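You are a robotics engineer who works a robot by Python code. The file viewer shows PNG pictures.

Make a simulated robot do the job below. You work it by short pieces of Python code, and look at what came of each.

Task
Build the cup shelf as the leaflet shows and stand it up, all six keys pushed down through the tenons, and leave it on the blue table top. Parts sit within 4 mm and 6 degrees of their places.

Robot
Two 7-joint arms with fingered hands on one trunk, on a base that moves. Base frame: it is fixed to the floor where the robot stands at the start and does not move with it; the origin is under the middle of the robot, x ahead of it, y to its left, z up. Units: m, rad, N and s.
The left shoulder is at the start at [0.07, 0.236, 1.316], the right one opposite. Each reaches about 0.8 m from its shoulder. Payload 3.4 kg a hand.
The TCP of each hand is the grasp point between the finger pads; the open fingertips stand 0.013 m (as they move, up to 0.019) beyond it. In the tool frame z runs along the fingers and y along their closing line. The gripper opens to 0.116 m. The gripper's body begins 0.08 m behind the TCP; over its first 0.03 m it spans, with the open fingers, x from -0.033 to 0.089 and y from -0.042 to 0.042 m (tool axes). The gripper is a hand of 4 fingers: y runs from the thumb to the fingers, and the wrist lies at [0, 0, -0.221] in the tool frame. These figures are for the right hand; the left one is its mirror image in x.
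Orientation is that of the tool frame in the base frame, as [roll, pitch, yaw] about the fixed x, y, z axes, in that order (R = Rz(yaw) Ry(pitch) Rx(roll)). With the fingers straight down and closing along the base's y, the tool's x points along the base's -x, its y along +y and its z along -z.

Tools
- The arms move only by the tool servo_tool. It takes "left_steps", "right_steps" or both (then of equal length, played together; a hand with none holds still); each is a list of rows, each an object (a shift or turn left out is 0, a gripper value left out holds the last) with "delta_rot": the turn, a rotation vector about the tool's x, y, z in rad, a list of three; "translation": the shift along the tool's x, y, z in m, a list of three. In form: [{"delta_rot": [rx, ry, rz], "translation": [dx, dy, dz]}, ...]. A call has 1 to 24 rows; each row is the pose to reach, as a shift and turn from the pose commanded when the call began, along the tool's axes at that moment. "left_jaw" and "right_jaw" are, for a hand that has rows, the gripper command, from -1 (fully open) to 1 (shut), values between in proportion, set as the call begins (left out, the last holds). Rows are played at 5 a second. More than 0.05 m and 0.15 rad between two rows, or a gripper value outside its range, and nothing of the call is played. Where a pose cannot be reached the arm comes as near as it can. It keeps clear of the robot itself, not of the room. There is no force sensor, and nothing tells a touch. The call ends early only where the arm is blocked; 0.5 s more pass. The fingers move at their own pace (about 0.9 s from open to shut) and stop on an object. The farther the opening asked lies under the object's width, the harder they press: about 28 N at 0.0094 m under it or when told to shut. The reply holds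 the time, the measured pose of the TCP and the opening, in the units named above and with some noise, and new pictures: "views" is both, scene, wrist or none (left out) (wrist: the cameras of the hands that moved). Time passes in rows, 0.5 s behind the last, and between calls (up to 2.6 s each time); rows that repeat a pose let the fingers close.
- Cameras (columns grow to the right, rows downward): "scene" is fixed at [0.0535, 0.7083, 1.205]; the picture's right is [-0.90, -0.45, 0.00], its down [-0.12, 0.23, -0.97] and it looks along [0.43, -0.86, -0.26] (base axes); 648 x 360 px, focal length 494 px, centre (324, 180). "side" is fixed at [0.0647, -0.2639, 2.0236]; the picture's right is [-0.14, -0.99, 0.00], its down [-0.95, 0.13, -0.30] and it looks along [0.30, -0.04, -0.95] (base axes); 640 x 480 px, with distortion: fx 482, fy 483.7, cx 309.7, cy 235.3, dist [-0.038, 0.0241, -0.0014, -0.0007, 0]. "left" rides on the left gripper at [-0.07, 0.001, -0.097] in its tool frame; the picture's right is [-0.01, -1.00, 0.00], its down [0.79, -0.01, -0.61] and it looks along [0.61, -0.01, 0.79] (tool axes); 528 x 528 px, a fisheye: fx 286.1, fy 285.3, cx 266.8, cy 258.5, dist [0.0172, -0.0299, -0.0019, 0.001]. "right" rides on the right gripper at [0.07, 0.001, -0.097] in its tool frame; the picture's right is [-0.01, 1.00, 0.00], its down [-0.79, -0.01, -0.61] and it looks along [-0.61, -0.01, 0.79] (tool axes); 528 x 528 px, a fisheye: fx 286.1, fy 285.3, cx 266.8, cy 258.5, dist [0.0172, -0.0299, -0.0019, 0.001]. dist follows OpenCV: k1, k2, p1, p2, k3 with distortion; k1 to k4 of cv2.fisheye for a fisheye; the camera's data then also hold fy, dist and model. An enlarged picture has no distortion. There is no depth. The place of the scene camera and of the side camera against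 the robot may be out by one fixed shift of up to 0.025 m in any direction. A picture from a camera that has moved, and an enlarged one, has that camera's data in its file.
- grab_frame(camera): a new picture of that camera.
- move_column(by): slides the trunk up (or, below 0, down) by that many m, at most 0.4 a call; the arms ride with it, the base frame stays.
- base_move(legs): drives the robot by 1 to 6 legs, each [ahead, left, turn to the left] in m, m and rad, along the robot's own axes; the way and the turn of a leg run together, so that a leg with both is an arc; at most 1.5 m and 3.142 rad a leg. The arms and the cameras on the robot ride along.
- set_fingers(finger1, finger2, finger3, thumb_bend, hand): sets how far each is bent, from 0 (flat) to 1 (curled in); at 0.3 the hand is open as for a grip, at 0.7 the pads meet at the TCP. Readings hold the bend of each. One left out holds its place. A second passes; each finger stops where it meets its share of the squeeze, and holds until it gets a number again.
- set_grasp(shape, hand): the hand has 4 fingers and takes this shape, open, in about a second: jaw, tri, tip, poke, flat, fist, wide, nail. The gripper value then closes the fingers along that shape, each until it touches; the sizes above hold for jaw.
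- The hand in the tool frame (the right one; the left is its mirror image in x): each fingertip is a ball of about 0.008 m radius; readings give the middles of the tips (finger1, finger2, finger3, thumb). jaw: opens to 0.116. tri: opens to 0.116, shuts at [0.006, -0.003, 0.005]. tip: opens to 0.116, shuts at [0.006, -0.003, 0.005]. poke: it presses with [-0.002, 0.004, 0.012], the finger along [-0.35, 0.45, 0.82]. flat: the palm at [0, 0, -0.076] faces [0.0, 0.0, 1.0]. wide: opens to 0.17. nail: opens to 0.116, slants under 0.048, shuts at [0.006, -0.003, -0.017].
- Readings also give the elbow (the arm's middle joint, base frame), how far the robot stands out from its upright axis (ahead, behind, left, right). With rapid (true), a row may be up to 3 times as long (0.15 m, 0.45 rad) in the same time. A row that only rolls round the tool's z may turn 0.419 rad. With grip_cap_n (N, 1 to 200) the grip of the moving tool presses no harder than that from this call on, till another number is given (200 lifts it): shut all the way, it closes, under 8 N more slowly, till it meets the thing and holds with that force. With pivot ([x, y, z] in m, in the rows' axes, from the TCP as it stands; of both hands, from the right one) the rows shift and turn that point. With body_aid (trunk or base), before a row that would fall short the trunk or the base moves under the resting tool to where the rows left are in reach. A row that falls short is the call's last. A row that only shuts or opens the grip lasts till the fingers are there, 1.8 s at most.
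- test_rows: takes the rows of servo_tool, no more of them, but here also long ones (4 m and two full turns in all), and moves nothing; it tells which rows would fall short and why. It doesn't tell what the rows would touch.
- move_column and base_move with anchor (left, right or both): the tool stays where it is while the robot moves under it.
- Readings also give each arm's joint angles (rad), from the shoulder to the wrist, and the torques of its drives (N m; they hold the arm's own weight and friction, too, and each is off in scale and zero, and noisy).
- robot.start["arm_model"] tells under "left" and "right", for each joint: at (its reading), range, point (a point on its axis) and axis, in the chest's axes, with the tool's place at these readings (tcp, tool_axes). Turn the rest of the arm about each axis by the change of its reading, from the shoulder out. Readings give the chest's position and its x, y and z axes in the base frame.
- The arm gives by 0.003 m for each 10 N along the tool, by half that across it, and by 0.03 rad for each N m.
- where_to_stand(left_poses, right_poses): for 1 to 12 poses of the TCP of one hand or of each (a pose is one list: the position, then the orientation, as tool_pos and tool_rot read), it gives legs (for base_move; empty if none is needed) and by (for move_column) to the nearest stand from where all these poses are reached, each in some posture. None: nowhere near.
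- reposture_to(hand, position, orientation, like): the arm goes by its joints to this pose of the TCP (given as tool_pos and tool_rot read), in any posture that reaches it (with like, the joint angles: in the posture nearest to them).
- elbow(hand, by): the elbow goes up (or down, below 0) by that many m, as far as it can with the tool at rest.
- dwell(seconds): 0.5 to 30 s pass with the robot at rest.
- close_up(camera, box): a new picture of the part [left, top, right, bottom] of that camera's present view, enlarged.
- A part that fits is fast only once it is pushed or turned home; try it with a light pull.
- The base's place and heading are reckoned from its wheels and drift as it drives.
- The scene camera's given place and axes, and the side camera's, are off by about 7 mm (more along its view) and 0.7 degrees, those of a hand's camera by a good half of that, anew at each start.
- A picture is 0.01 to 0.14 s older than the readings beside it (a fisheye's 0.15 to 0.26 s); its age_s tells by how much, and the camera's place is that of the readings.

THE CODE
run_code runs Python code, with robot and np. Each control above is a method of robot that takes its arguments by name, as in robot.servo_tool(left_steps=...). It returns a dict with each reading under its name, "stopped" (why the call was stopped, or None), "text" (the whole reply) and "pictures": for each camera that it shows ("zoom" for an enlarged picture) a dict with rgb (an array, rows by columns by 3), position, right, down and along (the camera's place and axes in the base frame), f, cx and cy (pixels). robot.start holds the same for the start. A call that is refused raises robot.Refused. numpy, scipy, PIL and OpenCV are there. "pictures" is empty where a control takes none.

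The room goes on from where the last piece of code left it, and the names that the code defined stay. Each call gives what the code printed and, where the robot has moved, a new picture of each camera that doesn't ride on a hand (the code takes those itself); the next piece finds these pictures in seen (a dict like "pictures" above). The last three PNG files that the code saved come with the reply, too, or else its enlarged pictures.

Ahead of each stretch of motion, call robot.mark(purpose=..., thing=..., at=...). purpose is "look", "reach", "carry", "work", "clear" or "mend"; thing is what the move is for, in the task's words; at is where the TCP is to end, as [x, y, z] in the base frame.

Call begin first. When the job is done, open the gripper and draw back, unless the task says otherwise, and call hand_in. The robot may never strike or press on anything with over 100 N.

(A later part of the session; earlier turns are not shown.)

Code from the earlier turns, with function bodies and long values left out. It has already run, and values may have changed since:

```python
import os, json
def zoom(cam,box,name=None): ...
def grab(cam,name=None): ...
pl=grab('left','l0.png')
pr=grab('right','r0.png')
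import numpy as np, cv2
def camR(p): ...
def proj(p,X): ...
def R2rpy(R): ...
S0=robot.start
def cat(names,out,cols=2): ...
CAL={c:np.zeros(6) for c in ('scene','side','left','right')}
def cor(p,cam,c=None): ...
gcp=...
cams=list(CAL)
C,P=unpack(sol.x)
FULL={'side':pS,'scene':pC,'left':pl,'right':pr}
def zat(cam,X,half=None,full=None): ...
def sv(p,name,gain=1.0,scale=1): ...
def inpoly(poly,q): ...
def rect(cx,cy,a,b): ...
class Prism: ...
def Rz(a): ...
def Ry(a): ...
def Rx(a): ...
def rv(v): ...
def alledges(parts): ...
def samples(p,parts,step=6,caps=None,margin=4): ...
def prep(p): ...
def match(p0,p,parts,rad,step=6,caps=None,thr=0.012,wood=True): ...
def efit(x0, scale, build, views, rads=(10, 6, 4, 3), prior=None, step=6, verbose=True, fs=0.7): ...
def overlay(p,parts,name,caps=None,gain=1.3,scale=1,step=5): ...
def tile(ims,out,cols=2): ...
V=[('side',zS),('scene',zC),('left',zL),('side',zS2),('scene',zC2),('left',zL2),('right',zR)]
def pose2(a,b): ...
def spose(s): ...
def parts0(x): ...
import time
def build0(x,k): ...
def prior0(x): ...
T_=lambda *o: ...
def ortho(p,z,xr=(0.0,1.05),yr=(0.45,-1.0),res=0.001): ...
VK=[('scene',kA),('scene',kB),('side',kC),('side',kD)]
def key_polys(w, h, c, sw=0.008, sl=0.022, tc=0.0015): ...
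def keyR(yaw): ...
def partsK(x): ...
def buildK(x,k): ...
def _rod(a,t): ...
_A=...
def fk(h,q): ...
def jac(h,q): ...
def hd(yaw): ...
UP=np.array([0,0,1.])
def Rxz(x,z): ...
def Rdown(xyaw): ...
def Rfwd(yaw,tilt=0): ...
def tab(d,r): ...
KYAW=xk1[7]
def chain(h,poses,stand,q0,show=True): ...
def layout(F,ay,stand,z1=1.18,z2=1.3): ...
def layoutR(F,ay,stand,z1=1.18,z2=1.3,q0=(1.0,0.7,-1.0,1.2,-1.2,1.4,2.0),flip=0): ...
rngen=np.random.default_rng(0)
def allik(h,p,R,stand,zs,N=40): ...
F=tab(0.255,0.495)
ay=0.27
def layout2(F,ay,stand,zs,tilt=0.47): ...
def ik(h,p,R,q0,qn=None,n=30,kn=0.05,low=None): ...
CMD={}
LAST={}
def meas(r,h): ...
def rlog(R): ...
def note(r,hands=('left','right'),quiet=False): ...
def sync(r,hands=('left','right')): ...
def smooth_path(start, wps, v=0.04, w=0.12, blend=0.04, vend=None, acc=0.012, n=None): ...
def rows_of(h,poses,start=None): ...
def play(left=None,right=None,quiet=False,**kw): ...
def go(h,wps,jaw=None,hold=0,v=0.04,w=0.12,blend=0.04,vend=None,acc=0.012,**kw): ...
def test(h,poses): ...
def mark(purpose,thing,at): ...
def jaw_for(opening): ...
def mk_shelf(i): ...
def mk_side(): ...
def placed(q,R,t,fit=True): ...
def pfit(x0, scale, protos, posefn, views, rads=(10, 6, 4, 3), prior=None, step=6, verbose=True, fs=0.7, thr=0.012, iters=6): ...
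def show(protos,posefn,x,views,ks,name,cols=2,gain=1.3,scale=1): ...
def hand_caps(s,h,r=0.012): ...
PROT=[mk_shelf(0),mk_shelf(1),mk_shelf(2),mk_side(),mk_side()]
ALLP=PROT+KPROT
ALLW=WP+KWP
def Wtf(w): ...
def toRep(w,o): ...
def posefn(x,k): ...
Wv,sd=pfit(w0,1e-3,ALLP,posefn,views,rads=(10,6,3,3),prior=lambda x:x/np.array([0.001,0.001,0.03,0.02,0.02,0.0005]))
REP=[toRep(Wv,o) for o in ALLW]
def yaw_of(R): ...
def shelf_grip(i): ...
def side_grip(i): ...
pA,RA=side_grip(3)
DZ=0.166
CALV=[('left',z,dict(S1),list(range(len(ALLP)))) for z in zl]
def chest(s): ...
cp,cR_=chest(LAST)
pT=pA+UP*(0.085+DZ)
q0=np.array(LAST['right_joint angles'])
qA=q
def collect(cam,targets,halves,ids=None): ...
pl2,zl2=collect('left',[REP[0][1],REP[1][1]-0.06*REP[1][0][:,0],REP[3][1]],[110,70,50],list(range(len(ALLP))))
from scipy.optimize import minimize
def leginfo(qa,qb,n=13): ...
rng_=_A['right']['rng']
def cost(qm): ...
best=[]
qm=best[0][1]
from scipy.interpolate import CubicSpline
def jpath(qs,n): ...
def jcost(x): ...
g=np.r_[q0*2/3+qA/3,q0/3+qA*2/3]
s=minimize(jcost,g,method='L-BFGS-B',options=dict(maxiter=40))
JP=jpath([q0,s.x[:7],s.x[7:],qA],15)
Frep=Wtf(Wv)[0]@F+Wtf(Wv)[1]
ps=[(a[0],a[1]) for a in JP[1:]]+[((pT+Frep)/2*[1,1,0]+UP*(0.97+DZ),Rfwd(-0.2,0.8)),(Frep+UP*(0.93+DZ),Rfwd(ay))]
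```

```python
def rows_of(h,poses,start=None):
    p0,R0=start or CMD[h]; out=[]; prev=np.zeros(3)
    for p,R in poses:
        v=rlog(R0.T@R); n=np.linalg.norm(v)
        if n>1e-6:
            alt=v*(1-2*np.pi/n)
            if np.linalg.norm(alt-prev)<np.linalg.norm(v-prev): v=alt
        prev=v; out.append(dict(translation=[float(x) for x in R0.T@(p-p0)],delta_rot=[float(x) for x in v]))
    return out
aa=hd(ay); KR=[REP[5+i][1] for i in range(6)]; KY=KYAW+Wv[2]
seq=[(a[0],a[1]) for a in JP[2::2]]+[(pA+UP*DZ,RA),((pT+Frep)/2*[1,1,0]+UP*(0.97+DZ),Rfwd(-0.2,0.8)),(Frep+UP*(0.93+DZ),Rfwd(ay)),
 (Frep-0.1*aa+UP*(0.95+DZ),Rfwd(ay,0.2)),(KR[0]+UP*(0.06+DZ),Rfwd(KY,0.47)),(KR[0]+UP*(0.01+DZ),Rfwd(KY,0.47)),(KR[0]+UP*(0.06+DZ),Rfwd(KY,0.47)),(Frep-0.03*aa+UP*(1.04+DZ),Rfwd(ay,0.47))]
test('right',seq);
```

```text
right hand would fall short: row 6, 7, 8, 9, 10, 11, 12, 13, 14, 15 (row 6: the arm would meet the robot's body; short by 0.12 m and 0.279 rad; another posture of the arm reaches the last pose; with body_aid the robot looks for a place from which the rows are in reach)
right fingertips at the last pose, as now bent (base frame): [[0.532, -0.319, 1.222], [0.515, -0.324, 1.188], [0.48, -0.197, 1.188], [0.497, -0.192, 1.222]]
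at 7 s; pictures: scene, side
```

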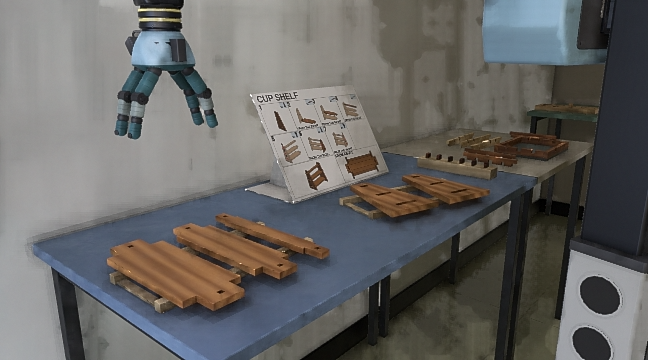

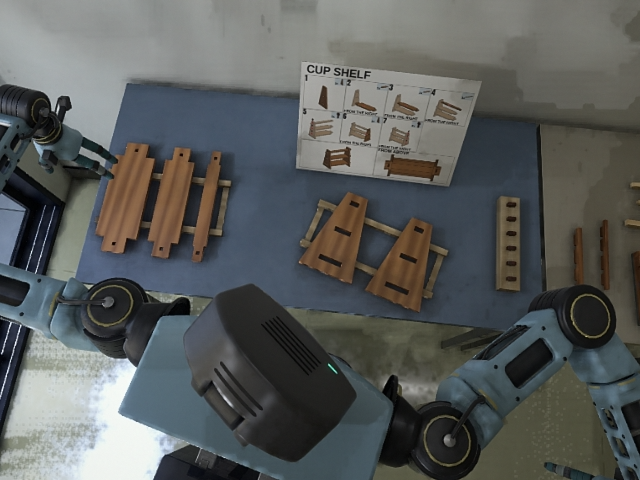

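```python
def cost2(qm):
    d1,s1,l1,T1,E1,W1=leginfo(q0,qm); d2,s2,l2,T2,E2,W2=leginfo(qm,qA,7)
    c=l1+l2+0.1*(np.linalg.norm(qm-q0)+np.linalg.norm(qm-qA))
    c+=200*(max(0,d1-0.18)**2+4*max(0,s1-0.035)**2)
    c+=200*max(0,-0.38-T1[:,2].min())**2+200*max(0,E1[:,1].max()+0.25)**2+5*max(0,qm[5]+0.6)**2+3*max(0,qm[2]-0.6)**2
    return c
best=[]
for k in range(6):
    g=JP[9][4]+rngen.normal(0,0.4,7)
    s=minimize(cost2,g,method='L-BFGS-B',bounds=[(a+0.25,b-0.25) for a,b in rng_],options=dict(maxiter=50)); best.append((s.fun,s.x))
best.sort(key=lambda b:b[0])
for f,qm in best[:4]: print(round(f,3),qm,np.round(leginfo(q0,qm)[:3],3),np.round(leginfo(qm,qA)[:3],3))
qm=best[0][1]
for qa,qb in((q0,qm),(qm,qA)):
    _,_,_,T,E,W=leginfo(qa,qb,7)
    for a,b,c in zip(T,E,W): print(np.round(cp+cR_@a,2),'el',np.round(cp+cR_@b,2),'wr',np.round(cp+cR_@c,2))
for k in (8,9,10,11): print(k,np.round(leginfo(q0,JP[k][4])[:3],3))
```

```text
2.757 [ 1.6462 -0.0094  0.668   2.2633  0.6564 -0.5761  0.9535] [0.186 0.    0.847] [0.374 0.    1.276]
2.757 [ 1.6462 -0.0094  0.668   2.2633  0.6564 -0.5761  0.9535] [0.186 0.    0.847] [0.374 0.    1.276]
2.757 [ 1.6462 -0.0094  0.668   2.2633  0.6564 -0.5761  0.9535] [0.186 0.    0.847] [0.374 0.    1.276]
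2.757 [ 1.6462 -0.0094  0.668   2.2633  0.6564 -0.5761  0.9534] [0.186 0.    0.847] [0.374 0.    1.276]
[-0.19 -0.73  1.03] el [ 0.1  -0.66  1.29] wr [-0.19 -0.73  1.25]
[-0.28 -0.74  1.12] el [ 0.12 -0.65  1.3 ] wr [-0.17 -0.73  1.31]
[-0.33 -0.75  1.24] el [ 0.14 -0.63  1.31] wr [-0.14 -0.73  1.37]
[-0.33 -0.75  1.39] el [ 0.16 -0.62  1.32] wr [-0.12 -0.71  1.42]
[-0.29 -0.73  1.54] el [ 0.17 -0.6   1.34] wr [-0.09 -0.69  1.47]
[-0.22 -0.69  1.66] el [ 0.19 -0.58  1.35] wr [-0.06 -0.65  1.51]
[-0.12 -0.64  1.74] el [ 0.2  -0.56  1.36] wr [-0.04 -0.61  1.54]
[-0.12 -0.64  1.74] el [ 0.2  -0.56  1.36] wr [-0.04 -0.61  1.54]
[ 0.07 -0.57  1.81] el [ 0.21 -0.56  1.34] wr [ 0.04 -0.58  1.59]
[ 0.28 -0.49  1.78] el [ 0.21 -0.56  1.32] wr [ 0.14 -0.55  1.61]
[ 0.44 -0.42  1.64] el [ 0.21 -0.56  1.29] wr [ 0.24 -0.51  1.59]
[ 0.53 -0.39  1.45] el [ 0.2  -0.56  1.27] wr [ 0.34 -0.47  1.53]
[ 0.52 -0.38  1.24] el [ 0.2  -0.55  1.24] wr [ 0.41 -0.43  1.42]
[ 0.45 -0.41  1.07] el [ 0.19 -0.55  1.21] wr [ 0.45 -0.41  1.3 ]
8 [0.414 0.    1.24 ]
9 [0.498 0.    1.46 ]
10 [0.568 0.    1.65 ]
11 [0.624 0.    1.809]
at 7 s; pictures: none, as the robot has not moved
```

```python
tail=[(pA+UP*DZ,RA),((pT+Frep)/2*[1,1,0]+UP*(0.97+DZ),Rfwd(-0.2,0.8)),(Frep+UP*(0.93+DZ),Rfwd(ay)),
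 (Frep-0.1*aa+UP*(0.95+DZ),Rfwd(ay,0.2)),(KR[0]+UP*(0.06+DZ),Rfwd(KY,0.47)),(KR[0]+UP*(0.01+DZ),Rfwd(KY,0.47)),(Frep-0.03*aa+UP*(1.04+DZ),Rfwd(ay,0.47))]
test('right',[(a[0],a[1]) for a in JP[1:]]+tail);
def nullc(qa,qb):
    q=(qa+qb)/2; _,_,J,_=jac('right',q); n=np.linalg.svd(J)[2][-1]; return n@(qb-qa)
print([round(nullc(a[4],b[4]),2) for a,b in zip(JP,JP[1:])])
def jcost2(x):
    o=jpath([q0,x[:7],x[7:14],x[14:],qA],21); c=0
    for a,b in zip(o,o[1:]): c+=(np.linalg.norm(a[0]-b[0])**2+0.1*np.linalg.norm(rlog(a[1]@b[1].T))**2+0.02*np.linalg.norm(a[4]-b[4])**2+1.0*nullc(a[4],b[4])**2)*20
    for a in o:
        c+=300*max(0,0.95-a[0][2])**2+300*max(0,0.97-a[3][2])**2+300*max(0,(cR_.T@(a[2]-cp))[1]+0.25)**2
        c+=30*(np.maximum(0,rng_[:,0]+0.3-a[4])**2+np.maximum(0,a[4]-rng_[:,1]+0.3)**2).sum()*(a is not o[-1])
    return c
JP5=jpath([q0,s0[:7],s0[7:],qA],5) if False else None
g=np.r_[(JP[3][4]+JP[4][4])/2,JP[7][4],(JP[10][4]+JP[11][4])/2]
s2=minimize(jcost2,g,method='L-BFGS-B',options=dict(maxiter=45)); print(s2.fun)
QS2=[q0,s2.x[:7],s2.x[7:14],s2.x[14:],qA]; JP2=jpath(QS2,16)
for a in JP2: print(np.round(a[0],2),'z',np.round(a[1][:,2],2),'el',np.round(a[2],2),np.round(a[4],2))
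print([round(nullc(a[4],b[4]),2) for a,b in zip(JP2,JP2[1:])])
print(sum(np.linalg.norm(rlog(a[1]@b[1].T)) for a,b in zip(JP2,JP2[1:])),sum(np.linalg.norm(a[0]-b[0]) for a,b in zip(JP2,JP2[1:])))
test('right',[(a[0],a[1]) for a in JP2[1:]]+tail[:3]);
```

```text
right hand would fall short: row 21 (row 21: joint 1, 5 at its end (1 is at the shoulder); short by 0.484 m and 0.524 rad; another posture of the arm reaches the last pose; with body_aid the robot looks for a place from which the rows are in reach)
right fingertips at the last pose, as now bent (base frame): [[0.532, -0.319, 1.222], [0.515, -0.324, 1.188], [0.48, -0.197, 1.188], [0.497, -0.192, 1.222]]
[np.float64(-0.05), np.float64(-0.07), np.float64(-0.08), np.float64(0.09), np.float64(-0.13), np.float64(0.23), np.float64(0.4), np.float64(0.33), np.float64(0.27), np.float64(0.26), np.float64(0.27), np.float64(0.3), np.float64(0.32), np.float64(0.34)]
5.658902789431956
[-0.19 -0.73  1.03] z [-0. -0. -1.] el [ 0.1  -0.66  1.29] [ 1.5   0.47  1.76  2.    1.7   1.46 -0.92]
[-0.15 -0.82  1.06] z [-0.23 -0.06 -0.97] el [ 0.14 -0.63  1.27] [ 1.41  0.28  1.63  1.8   1.65  1.37 -0.6 ]
[-0.07 -0.9   1.08] z [-0.41 -0.22 -0.89] el [ 0.17 -0.59  1.25] [ 1.31  0.11  1.5   1.6   1.6   1.25 -0.28]
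[ 0.01 -0.96  1.08] z [-0.51 -0.45 -0.73] el [ 0.18 -0.56  1.21] [ 1.18 -0.    1.37  1.43  1.57  1.07  0.03]
[ 0.08 -1.    1.06] z [-0.47 -0.71 -0.52] el [ 0.17 -0.54  1.17] [ 0.98 -0.05  1.23  1.28  1.56  0.82  0.32]
[ 0.13 -1.03  1.03] z [-0.26 -0.92 -0.29] el [ 0.13 -0.53  1.12] [ 0.74 -0.01  1.1   1.17  1.57  0.48  0.6 ]
[ 0.16 -1.04  1.01] z [ 0.09 -0.99 -0.12] el [ 0.07 -0.53  1.09] [0.5  0.09 0.95 1.1  1.59 0.11 0.86]
[ 0.2  -1.02  1.  ] z [ 0.48 -0.87 -0.07] el [ 0.02 -0.54  1.07] [ 0.3   0.24  0.79  1.09  1.59 -0.25  1.12]
[ 0.25 -0.98  1.02] z [ 0.78 -0.62 -0.13] el [-0.03 -0.56  1.08] [ 0.2   0.41  0.61  1.14  1.57 -0.54  1.37]
[ 0.31 -0.93  1.06] z [ 0.91 -0.33 -0.24] el [-0.04 -0.59  1.1 ] [ 0.2   0.58  0.41  1.24  1.51 -0.76  1.62]
[ 0.36 -0.86  1.09] z [ 0.92 -0.09 -0.39] el [-0.04 -0.61  1.13] [ 0.29  0.7   0.2   1.35  1.44 -0.93  1.85]
[ 0.4  -0.79  1.1 ] z [ 0.83  0.08 -0.55] el [-0.02 -0.63  1.14] [ 0.42  0.76 -0.04  1.45  1.35 -1.09  2.07]
[ 0.43 -0.7   1.08] z [ 0.68  0.23 -0.7 ] el [ 0.01 -0.63  1.15] [ 0.58  0.71 -0.28  1.5   1.27 -1.26  2.26]
[ 0.45 -0.59  1.06] z [ 0.45  0.33 -0.83] el [ 0.07 -0.62  1.16] [ 0.76  0.57 -0.53  1.5   1.19 -1.46  2.42]
[ 0.46 -0.49  1.06] z [ 0.19  0.27 -0.94] el [ 0.13 -0.59  1.18] [ 0.94  0.37 -0.79  1.47  1.12 -1.68  2.57]
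[ 0.45 -0.41  1.07] z [ 0.  0. -1.] el [ 0.19 -0.55  1.21] [ 1.13  0.14 -1.05  1.43  1.04 -1.9   2.7 ]
[np.float64(0.03), np.float64(0.03), np.float64(0.03), np.float64(0.04), np.float64(-0.06), np.float64(-0.07), np.float64(-0.03), np.float64(-0.05), np.float64(-0.04), np.float64(-0.04), np.float64(0.04), np.float64(0.04), np.float64(0.04), np.float64(0.05), np.float64(0.06)]
4.902799088872338 1.2725880605539561
every row is in reach
right fingertips at the last pose, as now bent (base frame): [[0.553, -0.313, 1.116], [0.553, -0.313, 1.078], [0.518, -0.186, 1.079], [0.518, -0.186, 1.117]]
at 7 s; pictures: scene, side
```

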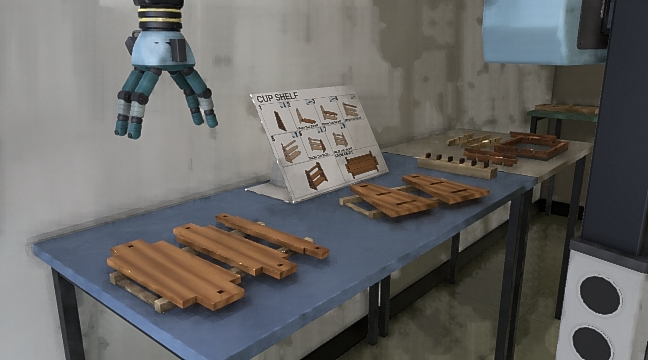

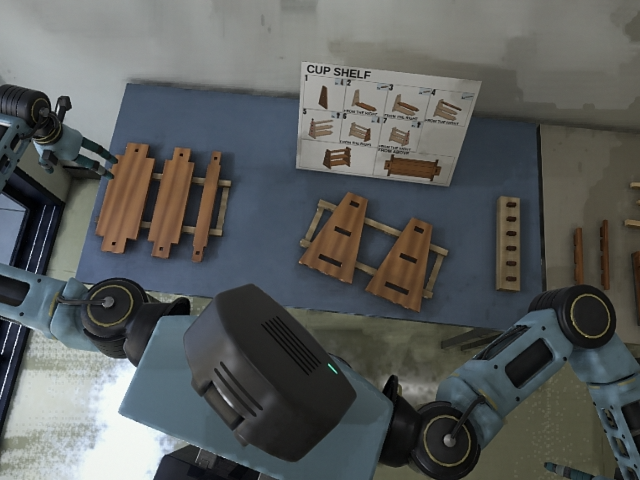

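```python
D=jpath(QS2,300); dl=np.r_[0,np.cumsum([max(np.linalg.norm(a[0]-b[0])/0.047,np.linalg.norm(rlog(a[1]@b[1].T))/0.14) for a,b in zip(D,D[1:])])]
print(dl[-1])
def ease_steps(T,n):
    w=np.minimum(1,np.minimum((np.arange(n)+0.9)/2.2,(n-np.arange(n)-0.1)/2.2)); return np.cumsum(w)/w.sum()*T
s1=ease_steps(22.0,24); n2=int(np.ceil(dl[-1]-22+2)); s2_=22+ease_steps(dl[-1]-22,n2)
def at_s(s):
    i=min(np.searchsorted(dl,s),len(D)-1); return D[i][0],D[i][1]
# start from the commanded pose, not the model's
dp=CMD['right'][0]-D[0][0]; dR=CMD['right'][1]@D[0][1].T
def fix(s):
    p,R=at_s(s); k=max(0,1-s/12); return p+k*dp,rv(k*rlog(dR))@R
ps1=[fix(s) for s in s1]; ps2=[fix(s) for s in s2_]; ps2[-1]=(pT.copy(),RA.copy())
rw=rows_of('right',ps1); print(max(np.linalg.norm(np.subtract(a['delta_rot'],b['delta_rot'])) for a,b in zip(rw,rw[1:])),max(np.linalg.norm(np.subtract(a['translation'],b['translation'])) for a,b in zip(rw,rw[1:])),len(ps2))
t=test('right',ps1)
if 'every row' in t['text']:
    mark('reach','first side panel',pT)
    try:
        r=play(right=ps1); print(r['right_elbow'],D[np.searchsorted(dl,22)][4])
    except robot.Refused as e: print('refused',e)
```

```text
36.619264820170365
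0.1649782421569977 0.04861359694357176 17
every row is in reach
right fingertips at the last pose, as now bent (base frame): [[0.251, -0.991, 0.983], [0.266, -0.959, 0.969], [0.309, -0.925, 1.089], [0.294, -0.957, 1.103]]
refused row 12 steps farther than a row can; nothing moved
at 7 s; pictures: scene, side
```

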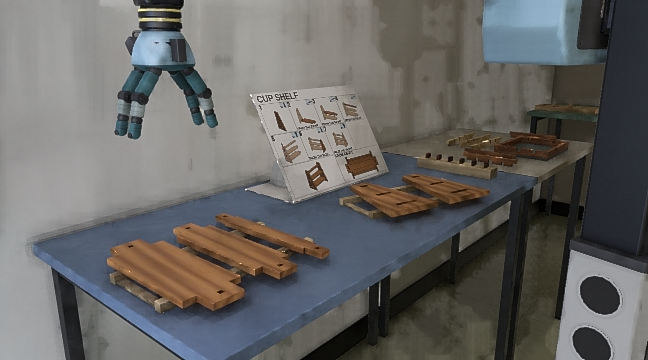

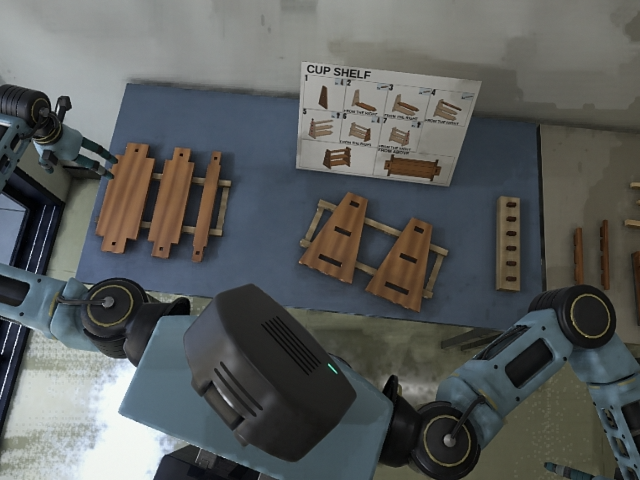

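```python
D=jpath(QS2,900)
def mk(i):
    k=max(0,1-i/300); return D[i][0]+k*dp,rv(k*rlog(dR))@D[i][1]
DD=[mk(i) for i in range(len(D))]; DD[-1]=(pT.copy(),RA.copy())
def resample(DD,start,n=None,maxn=24,v=0.047,w=0.143):
    rw=rows_of('right',DD,start); T=np.array([r['translation'] for r in rw]); Q=np.array([r['delta_rot'] for r in rw])
    dl=np.r_[0,np.cumsum(np.maximum(np.linalg.norm(np.diff(T,axis=0),axis=1)/v,np.linalg.norm(np.diff(Q,axis=0),axis=1)/w))]
    def wts(n): return np.minimum(1,np.minimum((np.arange(n)+0.9)/2.2,(n-np.arange(n)-0.1)/2.2))
    n=2
    while wts(n).sum()<dl[-1] and n<maxn: n+=1
    tot=min(dl[-1],wts(n).sum()); idx=np.minimum(np.searchsorted(dl,np.cumsum(wts(n))/wts(n).sum()*tot-1e-9),len(DD)-1)
    return [DD[i] for i in idx],idx[-1]
ps1,i1=resample(DD,CMD['right']); print(len(ps1),i1,D[i1][4])
t=test('right',ps1)
if 'every row' in t['text']:
    mark('reach','first side panel',pT)
    try:
        r=play(right=ps1); print(r['right_elbow'])
    except robot.Refused as e: print('refused',e)
```

```text
24 504 [ 0.1872  0.4827  0.5312  1.1798  1.5477 -0.6369  1.4711]
every row is in reach
right fingertips at the last pose, as now bent (base frame): [[0.247, -0.994, 0.98], [0.262, -0.962, 0.966], [0.305, -0.93, 1.087], [0.289, -0.961, 1.101]]
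t=13.2 right p=[ 0.273  -0.9589  1.0343] open=0.1160 err_mm=[-0.8  1.5  0.6] err_mrad=[ 1. -0. -1.] q= [ 0.42  0.21  0.94  1.22  1.11 -0.94  1.38]
[0.0395, -0.5467, 1.0819]
at 13 s; pictures: scene, side
```

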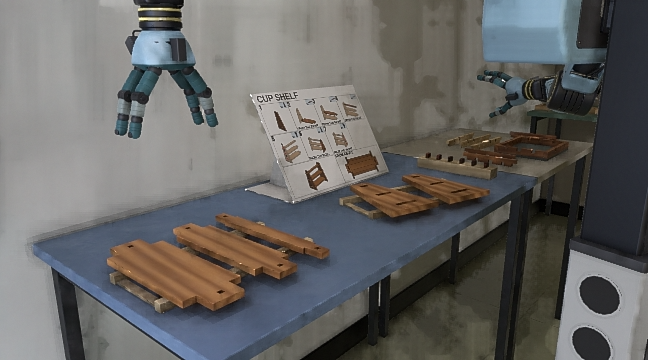

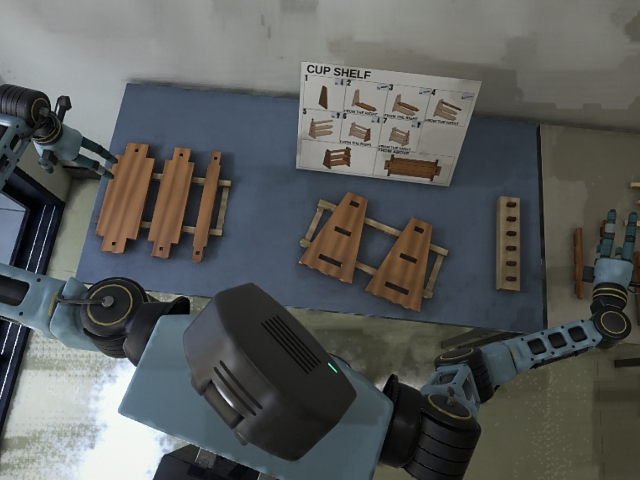

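```python
pr2,zr2=collect('right',[KR[1],KR[4]],[50,50],list(range(len(ALLP))))
ps2,i2=resample(DD[i1:],CMD['right']); print(len(ps2),i1+i2,len(DD))
t=test('right',ps2+tail[:3])
if 'every row' in t['text']:
    r=play(right=ps2); print(r['right_elbow'])
    pr3,zr3=collect('right',[REP[3][1]+0.11*REP[3][0][:,0],REP[4][1]+0.11*REP[4][0][:,0]],[100,80],list(range(len(ALLP))))
    tile([overlay(cor(z,'right'),[placed(q,*o) for q,o in zip(ALLP,REP)],None) for z in [pr2]+zr2+[pr3]+zr3],'o.png',3)
```

```text
17 899 900
every row is in reach
right fingertips at the last pose, as now bent (base frame): [[0.553, -0.313, 1.116], [0.553, -0.313, 1.078], [0.518, -0.186, 1.078], [0.518, -0.186, 1.116]]
t=17.1 right p=[ 0.4448 -0.4097  1.0743] open=0.1160 err_mm=[-1.6  1.   0.4] err_mrad=[ 1. -2. -3.] q= [ 0.99  0.07 -0.9   1.46  0.85 -2.02  2.64]
[0.1838, -0.5318, 1.181]
at 17 s; pictures: scene, side, o.png
```

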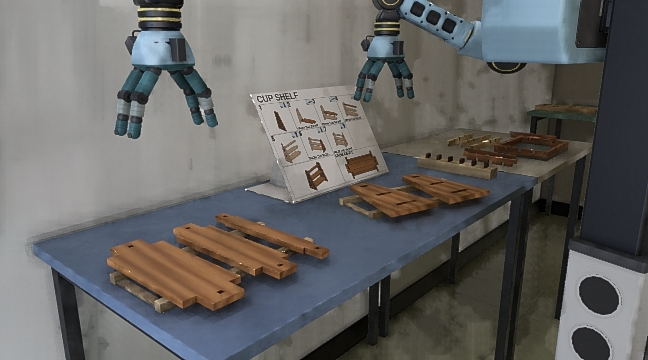

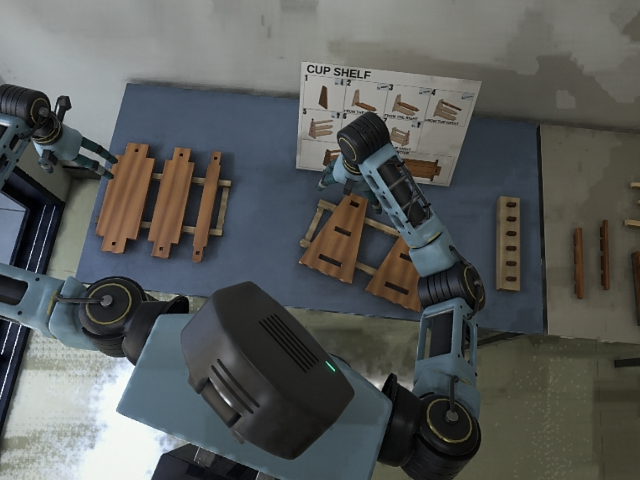

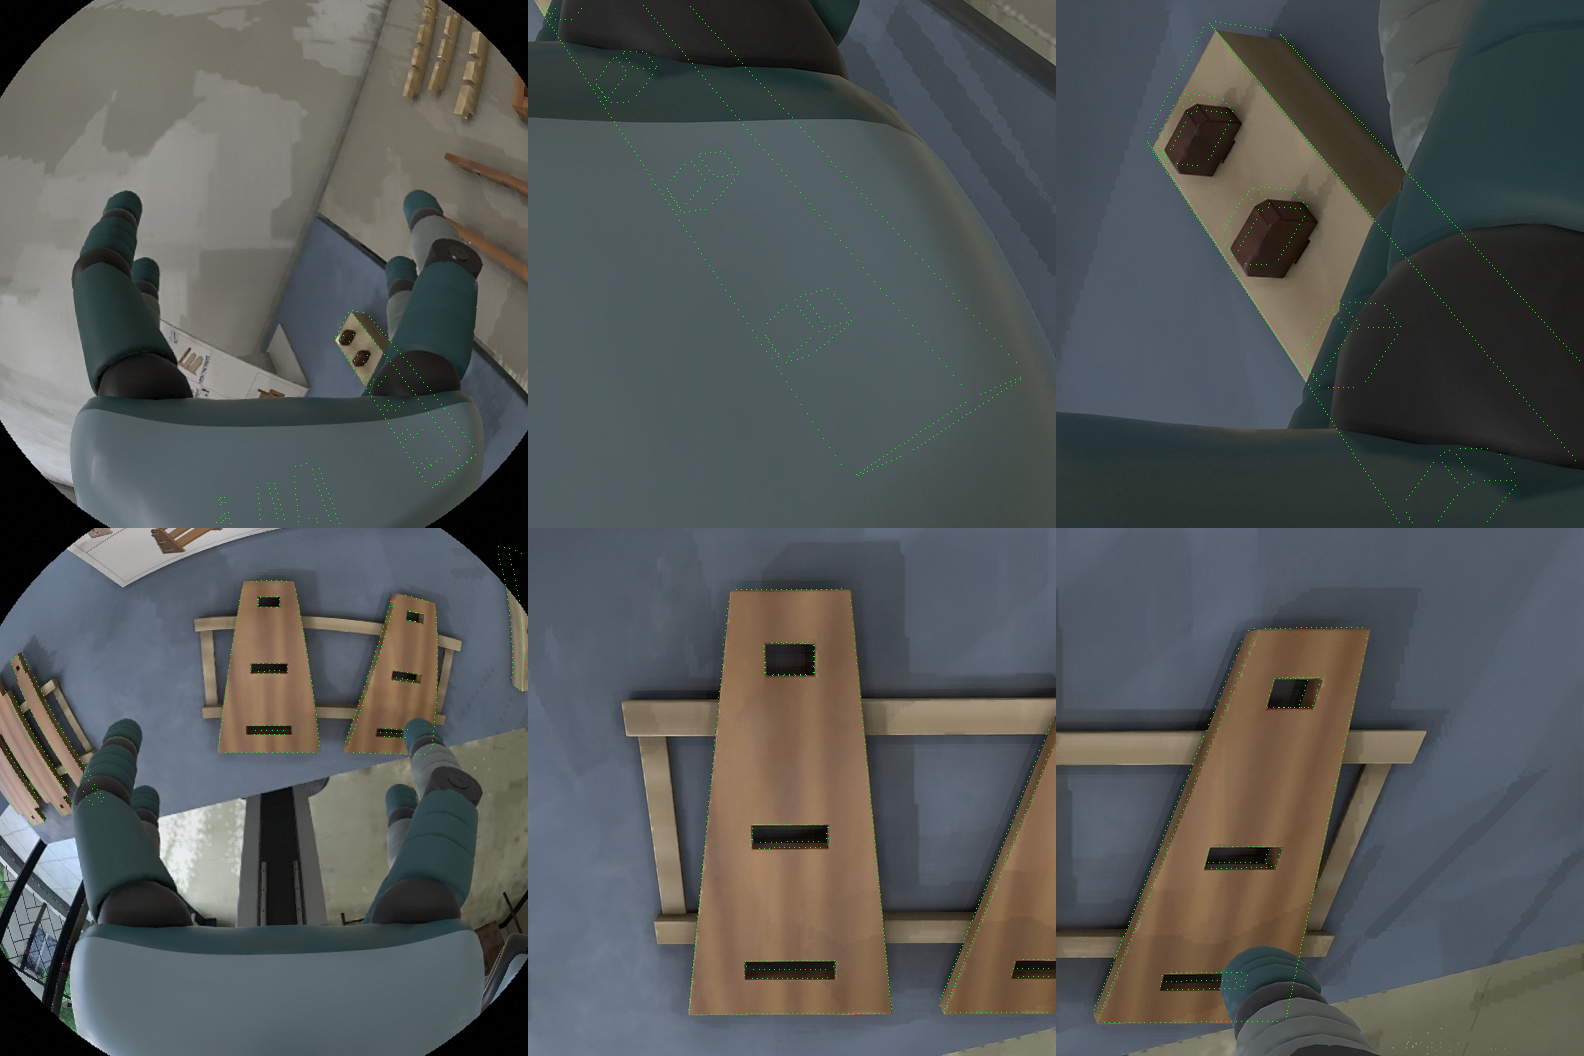

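```python
CALV=[v for v in CALV if v[1] is not zr2[0] and v[1] is not zl2[2]]
mark('reach','first side panel and bottom shelf',pA+UP*0.085)
c0=np.array(LAST['chest position'])
r=robot.move_column(by=-DZ)
for h in CMD: CMD[h]=(CMD[h][0]-UP*DZ,CMD[h][1])
note(r); print(np.array(r['chest position'])-c0,r['trunk travel left (down, up)'])
pr4,zr4=collect('right',[REP[3][1]+0.17*REP[3][0][:,0],REP[3][1]+0.06*REP[3][0][:,0],REP[4][1]+0.13*REP[4][0][:,0]],[130,80,80],list(range(len(ALLP))))
pl4,zl4=collect('left',[REP[0][1]+0.07*REP[0][0][:,0],REP[0][1]-0.12*REP[0][0][:,0],REP[1][1]+0.04*REP[1][0][:,0]],[150,70,80],list(range(len(ALLP))))
tile([overlay(cor(z,'right'),[placed(q,*o) for q,o in zip(ALLP,REP)],None) for z in [pr4]+zr4[:2]]+[overlay(cor(z,'left'),[placed(q,*o) for q,o in zip(ALLP,REP)],None) for z in [pl4]+zl4[:2]],'o.png',3)
```

```text
t=19.8 left p=[0.5928 0.158  0.9087] open=0.1158 err_mm=[-1.5  2.5  2.8] err_mrad=[-1. -3. -0.] q= [ 1.34  1.8  -1.44  1.71 -1.53  1.46 -1.42]
t=19.8 right p=[ 0.4439 -0.4104  0.9097] open=0.1160 err_mm=[-2.5  0.3  1.8] err_mrad=[ 2. -1. -2.] q= [ 1.    0.07 -0.9   1.46  0.86 -2.01  2.65]
[-0.0007 -0.0023 -0.1671] [-0.657, 0.283]
at 20 s; pictures: scene, side, o.png
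```

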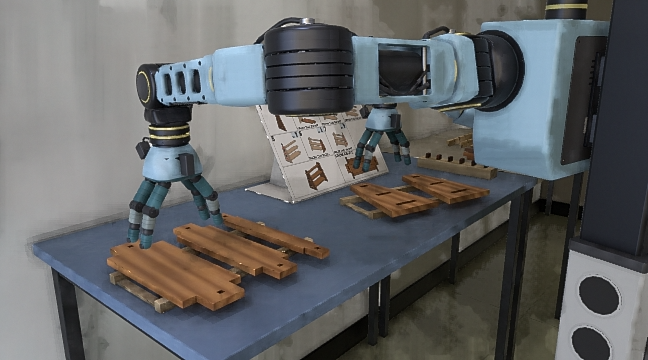

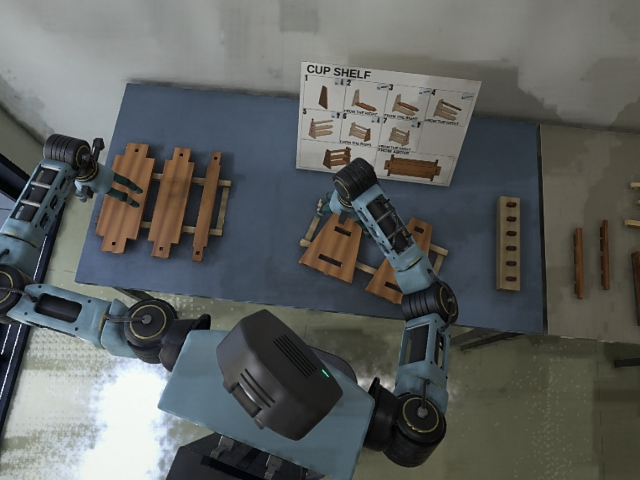

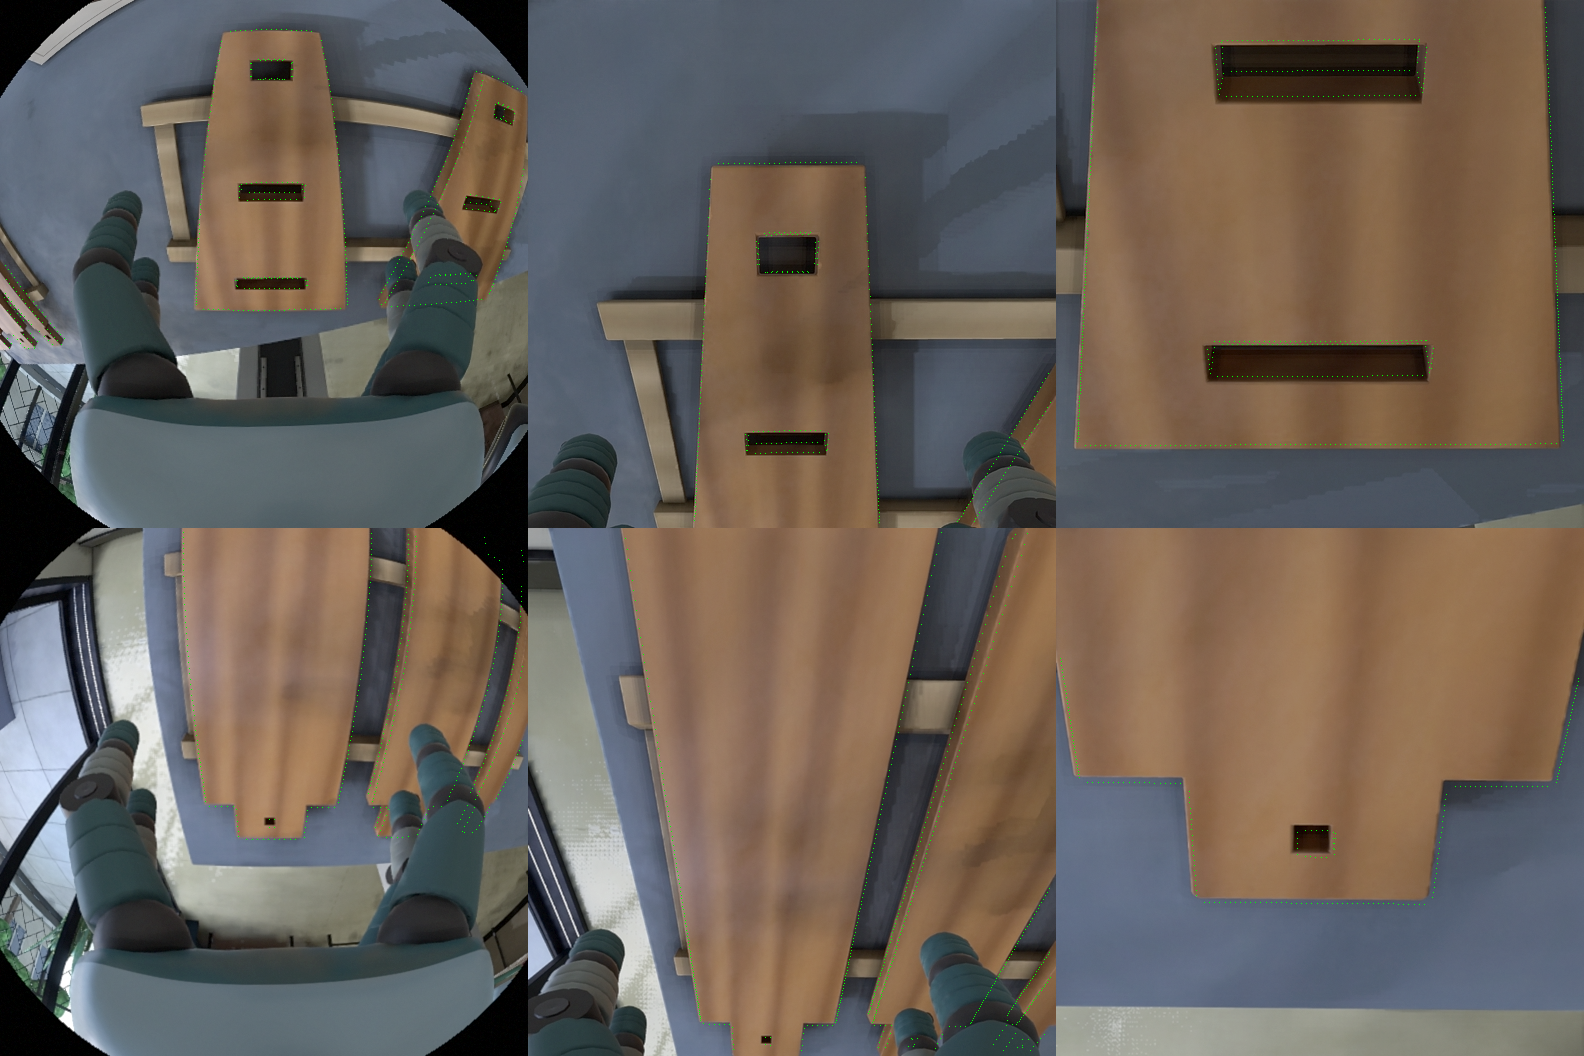

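```python
seen_=set()
for c,z,s,_ in [('left',pl,S0,0),('right',pr,S0,0)]+CALV:
    key=(c,tuple(z['position']))
    if key in seen_: continue
    seen_.add(key); p,R=meas(s,c); print(c,np.round(R.T@(z['position']-p)*1000,2),np.round(rlog(R.T@camR(z))*1000,1))
```

```text
left [-69.2   0.1 -97.2] [ -511.1   513.5 -1518.2]
right [ 69.89   1.16 -96.23] [-507.6 -515.  1519.2]
left [-69.76  -0.64 -97.98] [ -506.5   511.3 -1519.9]
left [-68.37  -0.52 -96.5 ] [ -509.7   513.1 -1518.3]
right [ 69.42   0.88 -97.92] [-510.5 -510.  1518.4]
right [ 70.78   1.33 -96.53] [-509.  -511.1 1517.8]
right [ 68.96   0.25 -96.7 ] [-508.1 -515.  1519.8]
left [-70.21  -0.51 -96.49] [ -510.    514.4 -1517.8]
at 20 s; pictures: none, as the robot has not moved
```

```python
fixedV=[(c,z) for c,z in V if c in('scene','side')]
fixedV=[fixedV[i] for i in (0,1,3,4,5,8,9,11,12,13,14,15)]+VK
FULL['side']=grab('side'); FULL['scene']=grab('scene')
fixedV+=[('side',zat('side',P['Ab'],half=60)),('side',zat('side',P['Bb'],half=60))]
startV=[(c,z,S0) for c,z in V if c in('left','right')]
def cam_shift(p,o):
    q=dict(p); R=rv(o[:3])@camR(p); q['position']=p['position']+o[3:]; q['right'],q['down'],q['along']=R[:,0],R[:,1],R[:,2]; return q
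def cam_tf(p,R,t):
    q=dict(p); Rc=R@camR(p); q['position']=R@p['position']+t; q['right'],q['down'],q['along']=Rc[:,0],Rc[:,1],Rc[:,2]; return q
def global_cal(rads=(8,4,3),sp=0.0004,sr=0.001):
    VV=[(c,z,None,'room') for c,z in fixedV]+[(c,z,s,'room') for c,z,s in startV]+[(c,z,s,'rep') for c,z,s,_ in CALV]
    st=[]; si=[]
    for c,z,s,f in VV:
        key=(c,tuple(z['position']))
        if s is None: si.append(None); continue
        if key not in st: st.append(key)
        si.append(st.index(key))
    n0=24+6+6*3+3
    x0=np.r_[np.concatenate([CAL[c] for c in cams]),Wv,np.zeros(21),np.zeros(6*len(st))]
    caps=[None if s is None else hand_caps(s,c)+[(meas(s,c)[0]+meas(s,c)[1]@np.array([0,-0.02,-0.11]),meas(s,c)[0]+meas(s,c)[1]@np.array([0,0.02,-0.11]),0.045)] for c,z,s,f in VV]
    cache={}
    def partposes(x):
        key=x[24:51].tobytes()
        if key not in cache:
            d=x[30:48].reshape(6,3); dz=x[48:51]; out=[]
            for j,(R,t) in enumerate(ALLW):
                g=min(j,5); c=ALLW[j][1] if g<5 else ALLW[-1][1]; Rr=Rz(d[g,2])
                out.append((Rr@R,Rr@(t-c)+c+np.array([d[g,0],d[g,1],dz[0 if j<3 else 1 if j<5 else 2]])))
            if len(cache)>50: cache.clear()
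            cache[key]=(out,[toRep(x[24:30],o) for o in out])
        return cache[key]
    def posefn(x,k):
        c,z,s,f=VV[k]; i=cams.index(c); p=cor(z,c,x[6*i:6*i+6])
        if si[k] is not None: p=cam_shift(p,x[n0+6*si[k]:n0+6*si[k]+6])
        return partposes(x)[f=='rep'],p,caps[k]
    def prior(x):
        r=[]; C={c:x[6*i:6*i+6] for i,c in enumerate(cams)}
        for X,c,p,uv in gcp: r+=list((proj(cor(p,c,C[c]),X)-uv)/3)
        for c in cams:
            s=(0.012,0.02) if c in('scene','side') else (0.007,0.004)
            r+=list(C[c][:3]/s[0])+list(C[c][3:]/s[1])
        r+=list(x[24:30]/np.array([0.0003,0.0003,0.03,0.02,0.02,0.0002]))+list(x[30:51]/0.005)+list(x[n0:]/np.tile([sr]*3+[sp]*3,len(st)))
        return np.array(r)*2
    x,sd=pfit(x0,1e-3,ALLP,posefn,[v[1] for v in VV],rads=rads,prior=prior,step=12)
    for i,c in enumerate(cams): print(c,np.round(x[6*i:6*i+6]*1000,1),'sd',np.round(sd[6*i:6*i+6]*2000,1))
    print('W',np.round(x[24:30]*1000,1)); print('parts',np.round(x[30:51]*1000,1))
    for k,o in zip(st,x[n0:].reshape(-1,6)): print(k[0],np.round(k[1],2),np.round(o*1000,1))
    return x,partposes(x)
t=time.time(); xg,(Wp,Rp)=global_cal(); print(time.time()-t)
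```

```text
fit [268 0.20][231 0.23][260 0.20][159 0.37][112 0.25][183 0.15][179 0.13][189 0.13][119 0.21][280 0.13][164 0.15][313 0.17][201 0.44][211 0.41][187 0.29][220 0.23][182 0.18][106 0.22][251 0.26][153 0.16][180 0.20][228 0.45][134 0.27][131 0.18][148 0.29][147 0.40][140 0.17][206 0.16][185 0.17][83 0.44][215 0.21][293 0.21][102 0.35][212 0.18][142 0.25][114 0.27][253 0.36][150 0.33][186 0.17][98 0.29][269 0.18] inl 0.96
scene [ -6.2   5.6   1.6  -7.2  20.  -14.6] sd [0.3 0.8 0.4 0.9 0.4 0.6]
side [ 8.2  2.2  4.7 -6.1  6.1 13.8] sd [1.  0.7 0.8 0.8 1.1 0.5]
left [ 4.4 -0.1 -2.6 -3.8 -0.1 -0.2] sd [1.1 0.8 0.9 0.5 0.6 0.5]
right [ 4.1  5.  -2.2 -4.5  1.9 -3.6] sd [1.1 1.1 1.  0.5 0.5 0.4]
W [-0.2  0.1 -7.4 -1.3 -5.4  0.1]
parts [ 0.1 -0.4 -0.4  0.1 -0.3 -0.2  0.  -0.3 -1.1  0.  -0.2 -1.2 -0.1 -0.2  0.  -0.3 -0.1 -0.5  0.2  0.2  0.4]
left [ 0.59 -0.    1.31] [-0.7 -0.   0.7  0.1  0.2 -0.2]
right [ 0.01 -0.59  1.13] [ 0.2 -0.3 -0.5  0.  -0.1  0.3]
left [ 0.54 -0.47  1.31] [ 0.6 -0.1 -0.5 -0.1  0.1 -0.3]
left [0.66 0.14 1.17] [ 0.5 -0.4  0.6  0.3  0.2 -0.1]
right [ 0.16 -0.97  1.08] [ 0.4  0.1  0.5 -0.   0.2 -0.1]
right [ 0.5  -0.45  1.17] [ 0.4 -0.5 -0.6  0.   0.1 -0.3]
right [ 0.5  -0.45  1.01] [-0.7 -0.4  1.3  0.1 -0.3 -0.1]
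left [0.66 0.14 1.01] [-0.4  0.1 -0.8 -0.3 -0.3  0.6]
25.7400541305542
at 20 s; pictures: 125_zoom.png, 126_zoom.png
```

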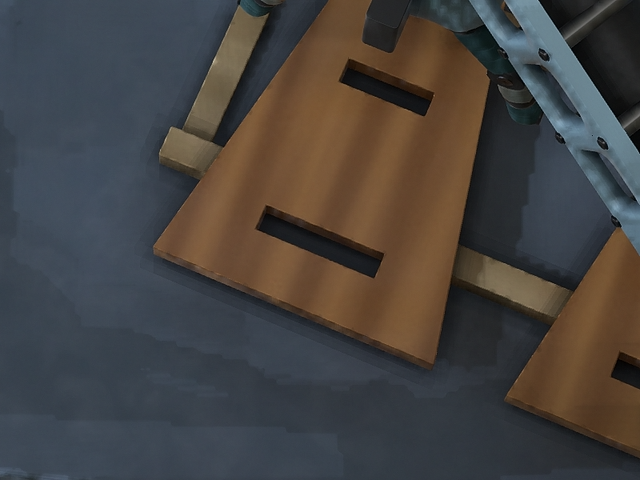

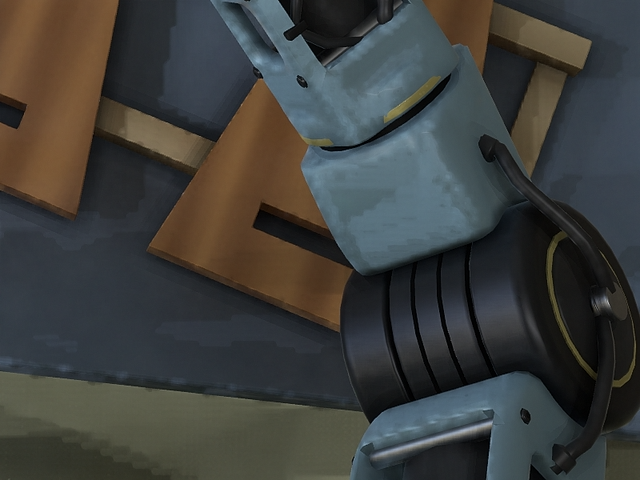

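```python
for i,c in enumerate(cams): CAL[c]=xg[6*i:6*i+6].copy()
Wv=xg[24:30].copy(); ALLW=Wp; REP=Rp
def CAM(p,c):
    q=cor(p,c)
    return cam_tf(q,*Wtf(Wv)) if c in('scene','side') else q
def zat(c,X,half=None,full=None):
    p=CAM(full or FULL[c],c); u,v=proj(p,X); Hh,W=p['rgb'].shape[:2]
    hw=half or W/12; hh=hw*Hh/W
    u=min(max(u,hw),W-hw); v=min(max(v,hh),Hh-hh)
    return zoom(c,[int(round(u-hw)),int(round(v-hh)),int(round(u+hw)),int(round(v+hh))])
R_,t_=REP[0]
z=zat('scene',t_+R_@np.array([-0.02,0.06,-0.012]),half=45)
bar=[Prism([rect(0,0.0545,0.12,0.012)],0.01,R_,np.r_[t_[:2],0.805]),Prism([rect(-0.068,-0.1,0.016,0.33)],0.016,R_,np.r_[t_[:2],0.808]),Prism([rect(0.068,-0.1,0.016,0.33)],0.016,R_,np.r_[t_[:2],0.808])]
overlay(CAM(z,'scene'),bar+[placed(PROT[0],R_,t_)],'o.png',scale=2)
```

```text
at 20 s; pictures: o.png
```

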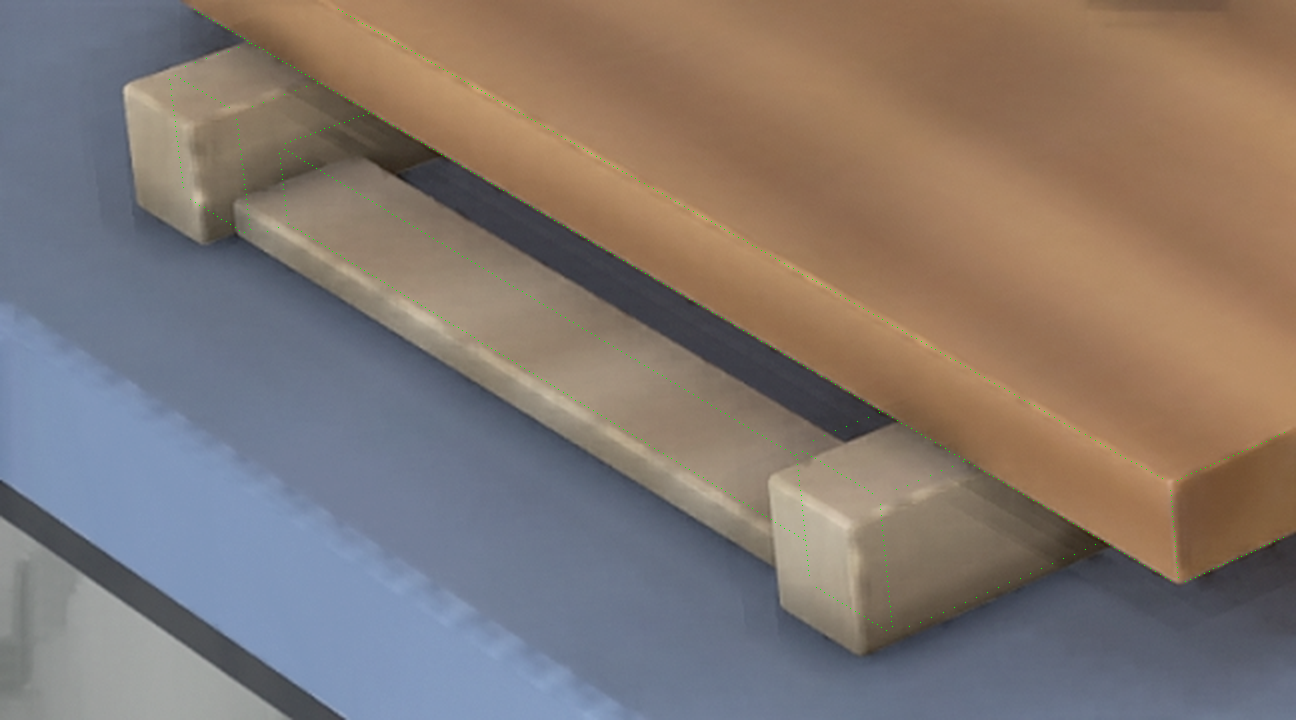

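```python
MNT={'left':[], 'right':[]}
def addmnt(h,p,s):
    t,R=meas(s,h); MNT[h].append(np.r_[R.T@(p['position']-t),rlog(R.T@camR(p))])
seen_=set()
for c,z,s,_ in [('left',pl,S0,0),('right',pr,S0,0)]+CALV:
    key=(c,tuple(z['position']))
    if key not in seen_: seen_.add(key); addmnt(c,z,s)
def toolpose(h,p):
    m=np.mean(MNT[h],0); R=camR(p)@rv(m[3:]).T; return p['position']-R@m[:3],R
def now(h,add=True):
    p=grab(h); FULL[h]=p
    if add: addmnt(h,p,LAST)
    return toolpose(h,p)
def comp(h,target,cur=None):
    # command that should bring the hand from its measured pose to the target
    p,R=cur or now(h,False); return CMD[h][0]+(target[0]-p), target[1]@R.T@CMD[h][1]
pL,RL=shelf_grip(0); pA,RA=side_grip(3); pL=pL+UP*0.0035; pA=pA+UP*0.004
print(pL,pA)
tl=comp('left',(pL,RL)); tr=comp('right',(pA,RA))
a=smooth_path(CMD['left'],[tl],v=0.025,acc=0.008); b=smooth_path(CMD['right'],[tr],v=0.025,acc=0.008,n=len(a))
mark('reach','first side panel and bottom shelf',pA)
r=play(left=a,right=b)
for h,tg in(('left',(pL,RL)),('right',(pA,RA))):
    p,R=now(h); print(h,np.round(R.T@(p-tg[0])*1000,1),np.round(rlog(R@tg[1].T)*1000,1))
sv(FULL['left'],'a.png'); sv(FULL['right'],'b.png'); cat(['a.png','b.png'],'o.png'); os.remove('a.png'); os.remove('b.png')
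```

```text
[0.5952 0.1557 0.8253] [ 0.4463 -0.4103  0.827 ]
t=21.5 left p=[0.5953 0.155  0.8238] open=0.1158 err_mm=[-0.8  1.4  0.9] err_mrad=[-2. -2.  1.] q= [ 1.21  1.73 -1.58  1.65 -1.54  1.2  -1.42]
t=21.5 right p=[ 0.4462 -0.4115  0.8253] open=0.1160 err_mm=[-2.9  0.3  0. ] err_mrad=[-2. -1. -2.] q= [ 0.89  0.09 -0.98  1.38  0.76 -1.83  2.59]
left [ 0.2 -0.7  1.3] [-1.4 -2.2  1.4]
right [0.8 0.8 2. ] [-4.5  0.4  2.5]
at 22 s; pictures: scene, side, o.png
```

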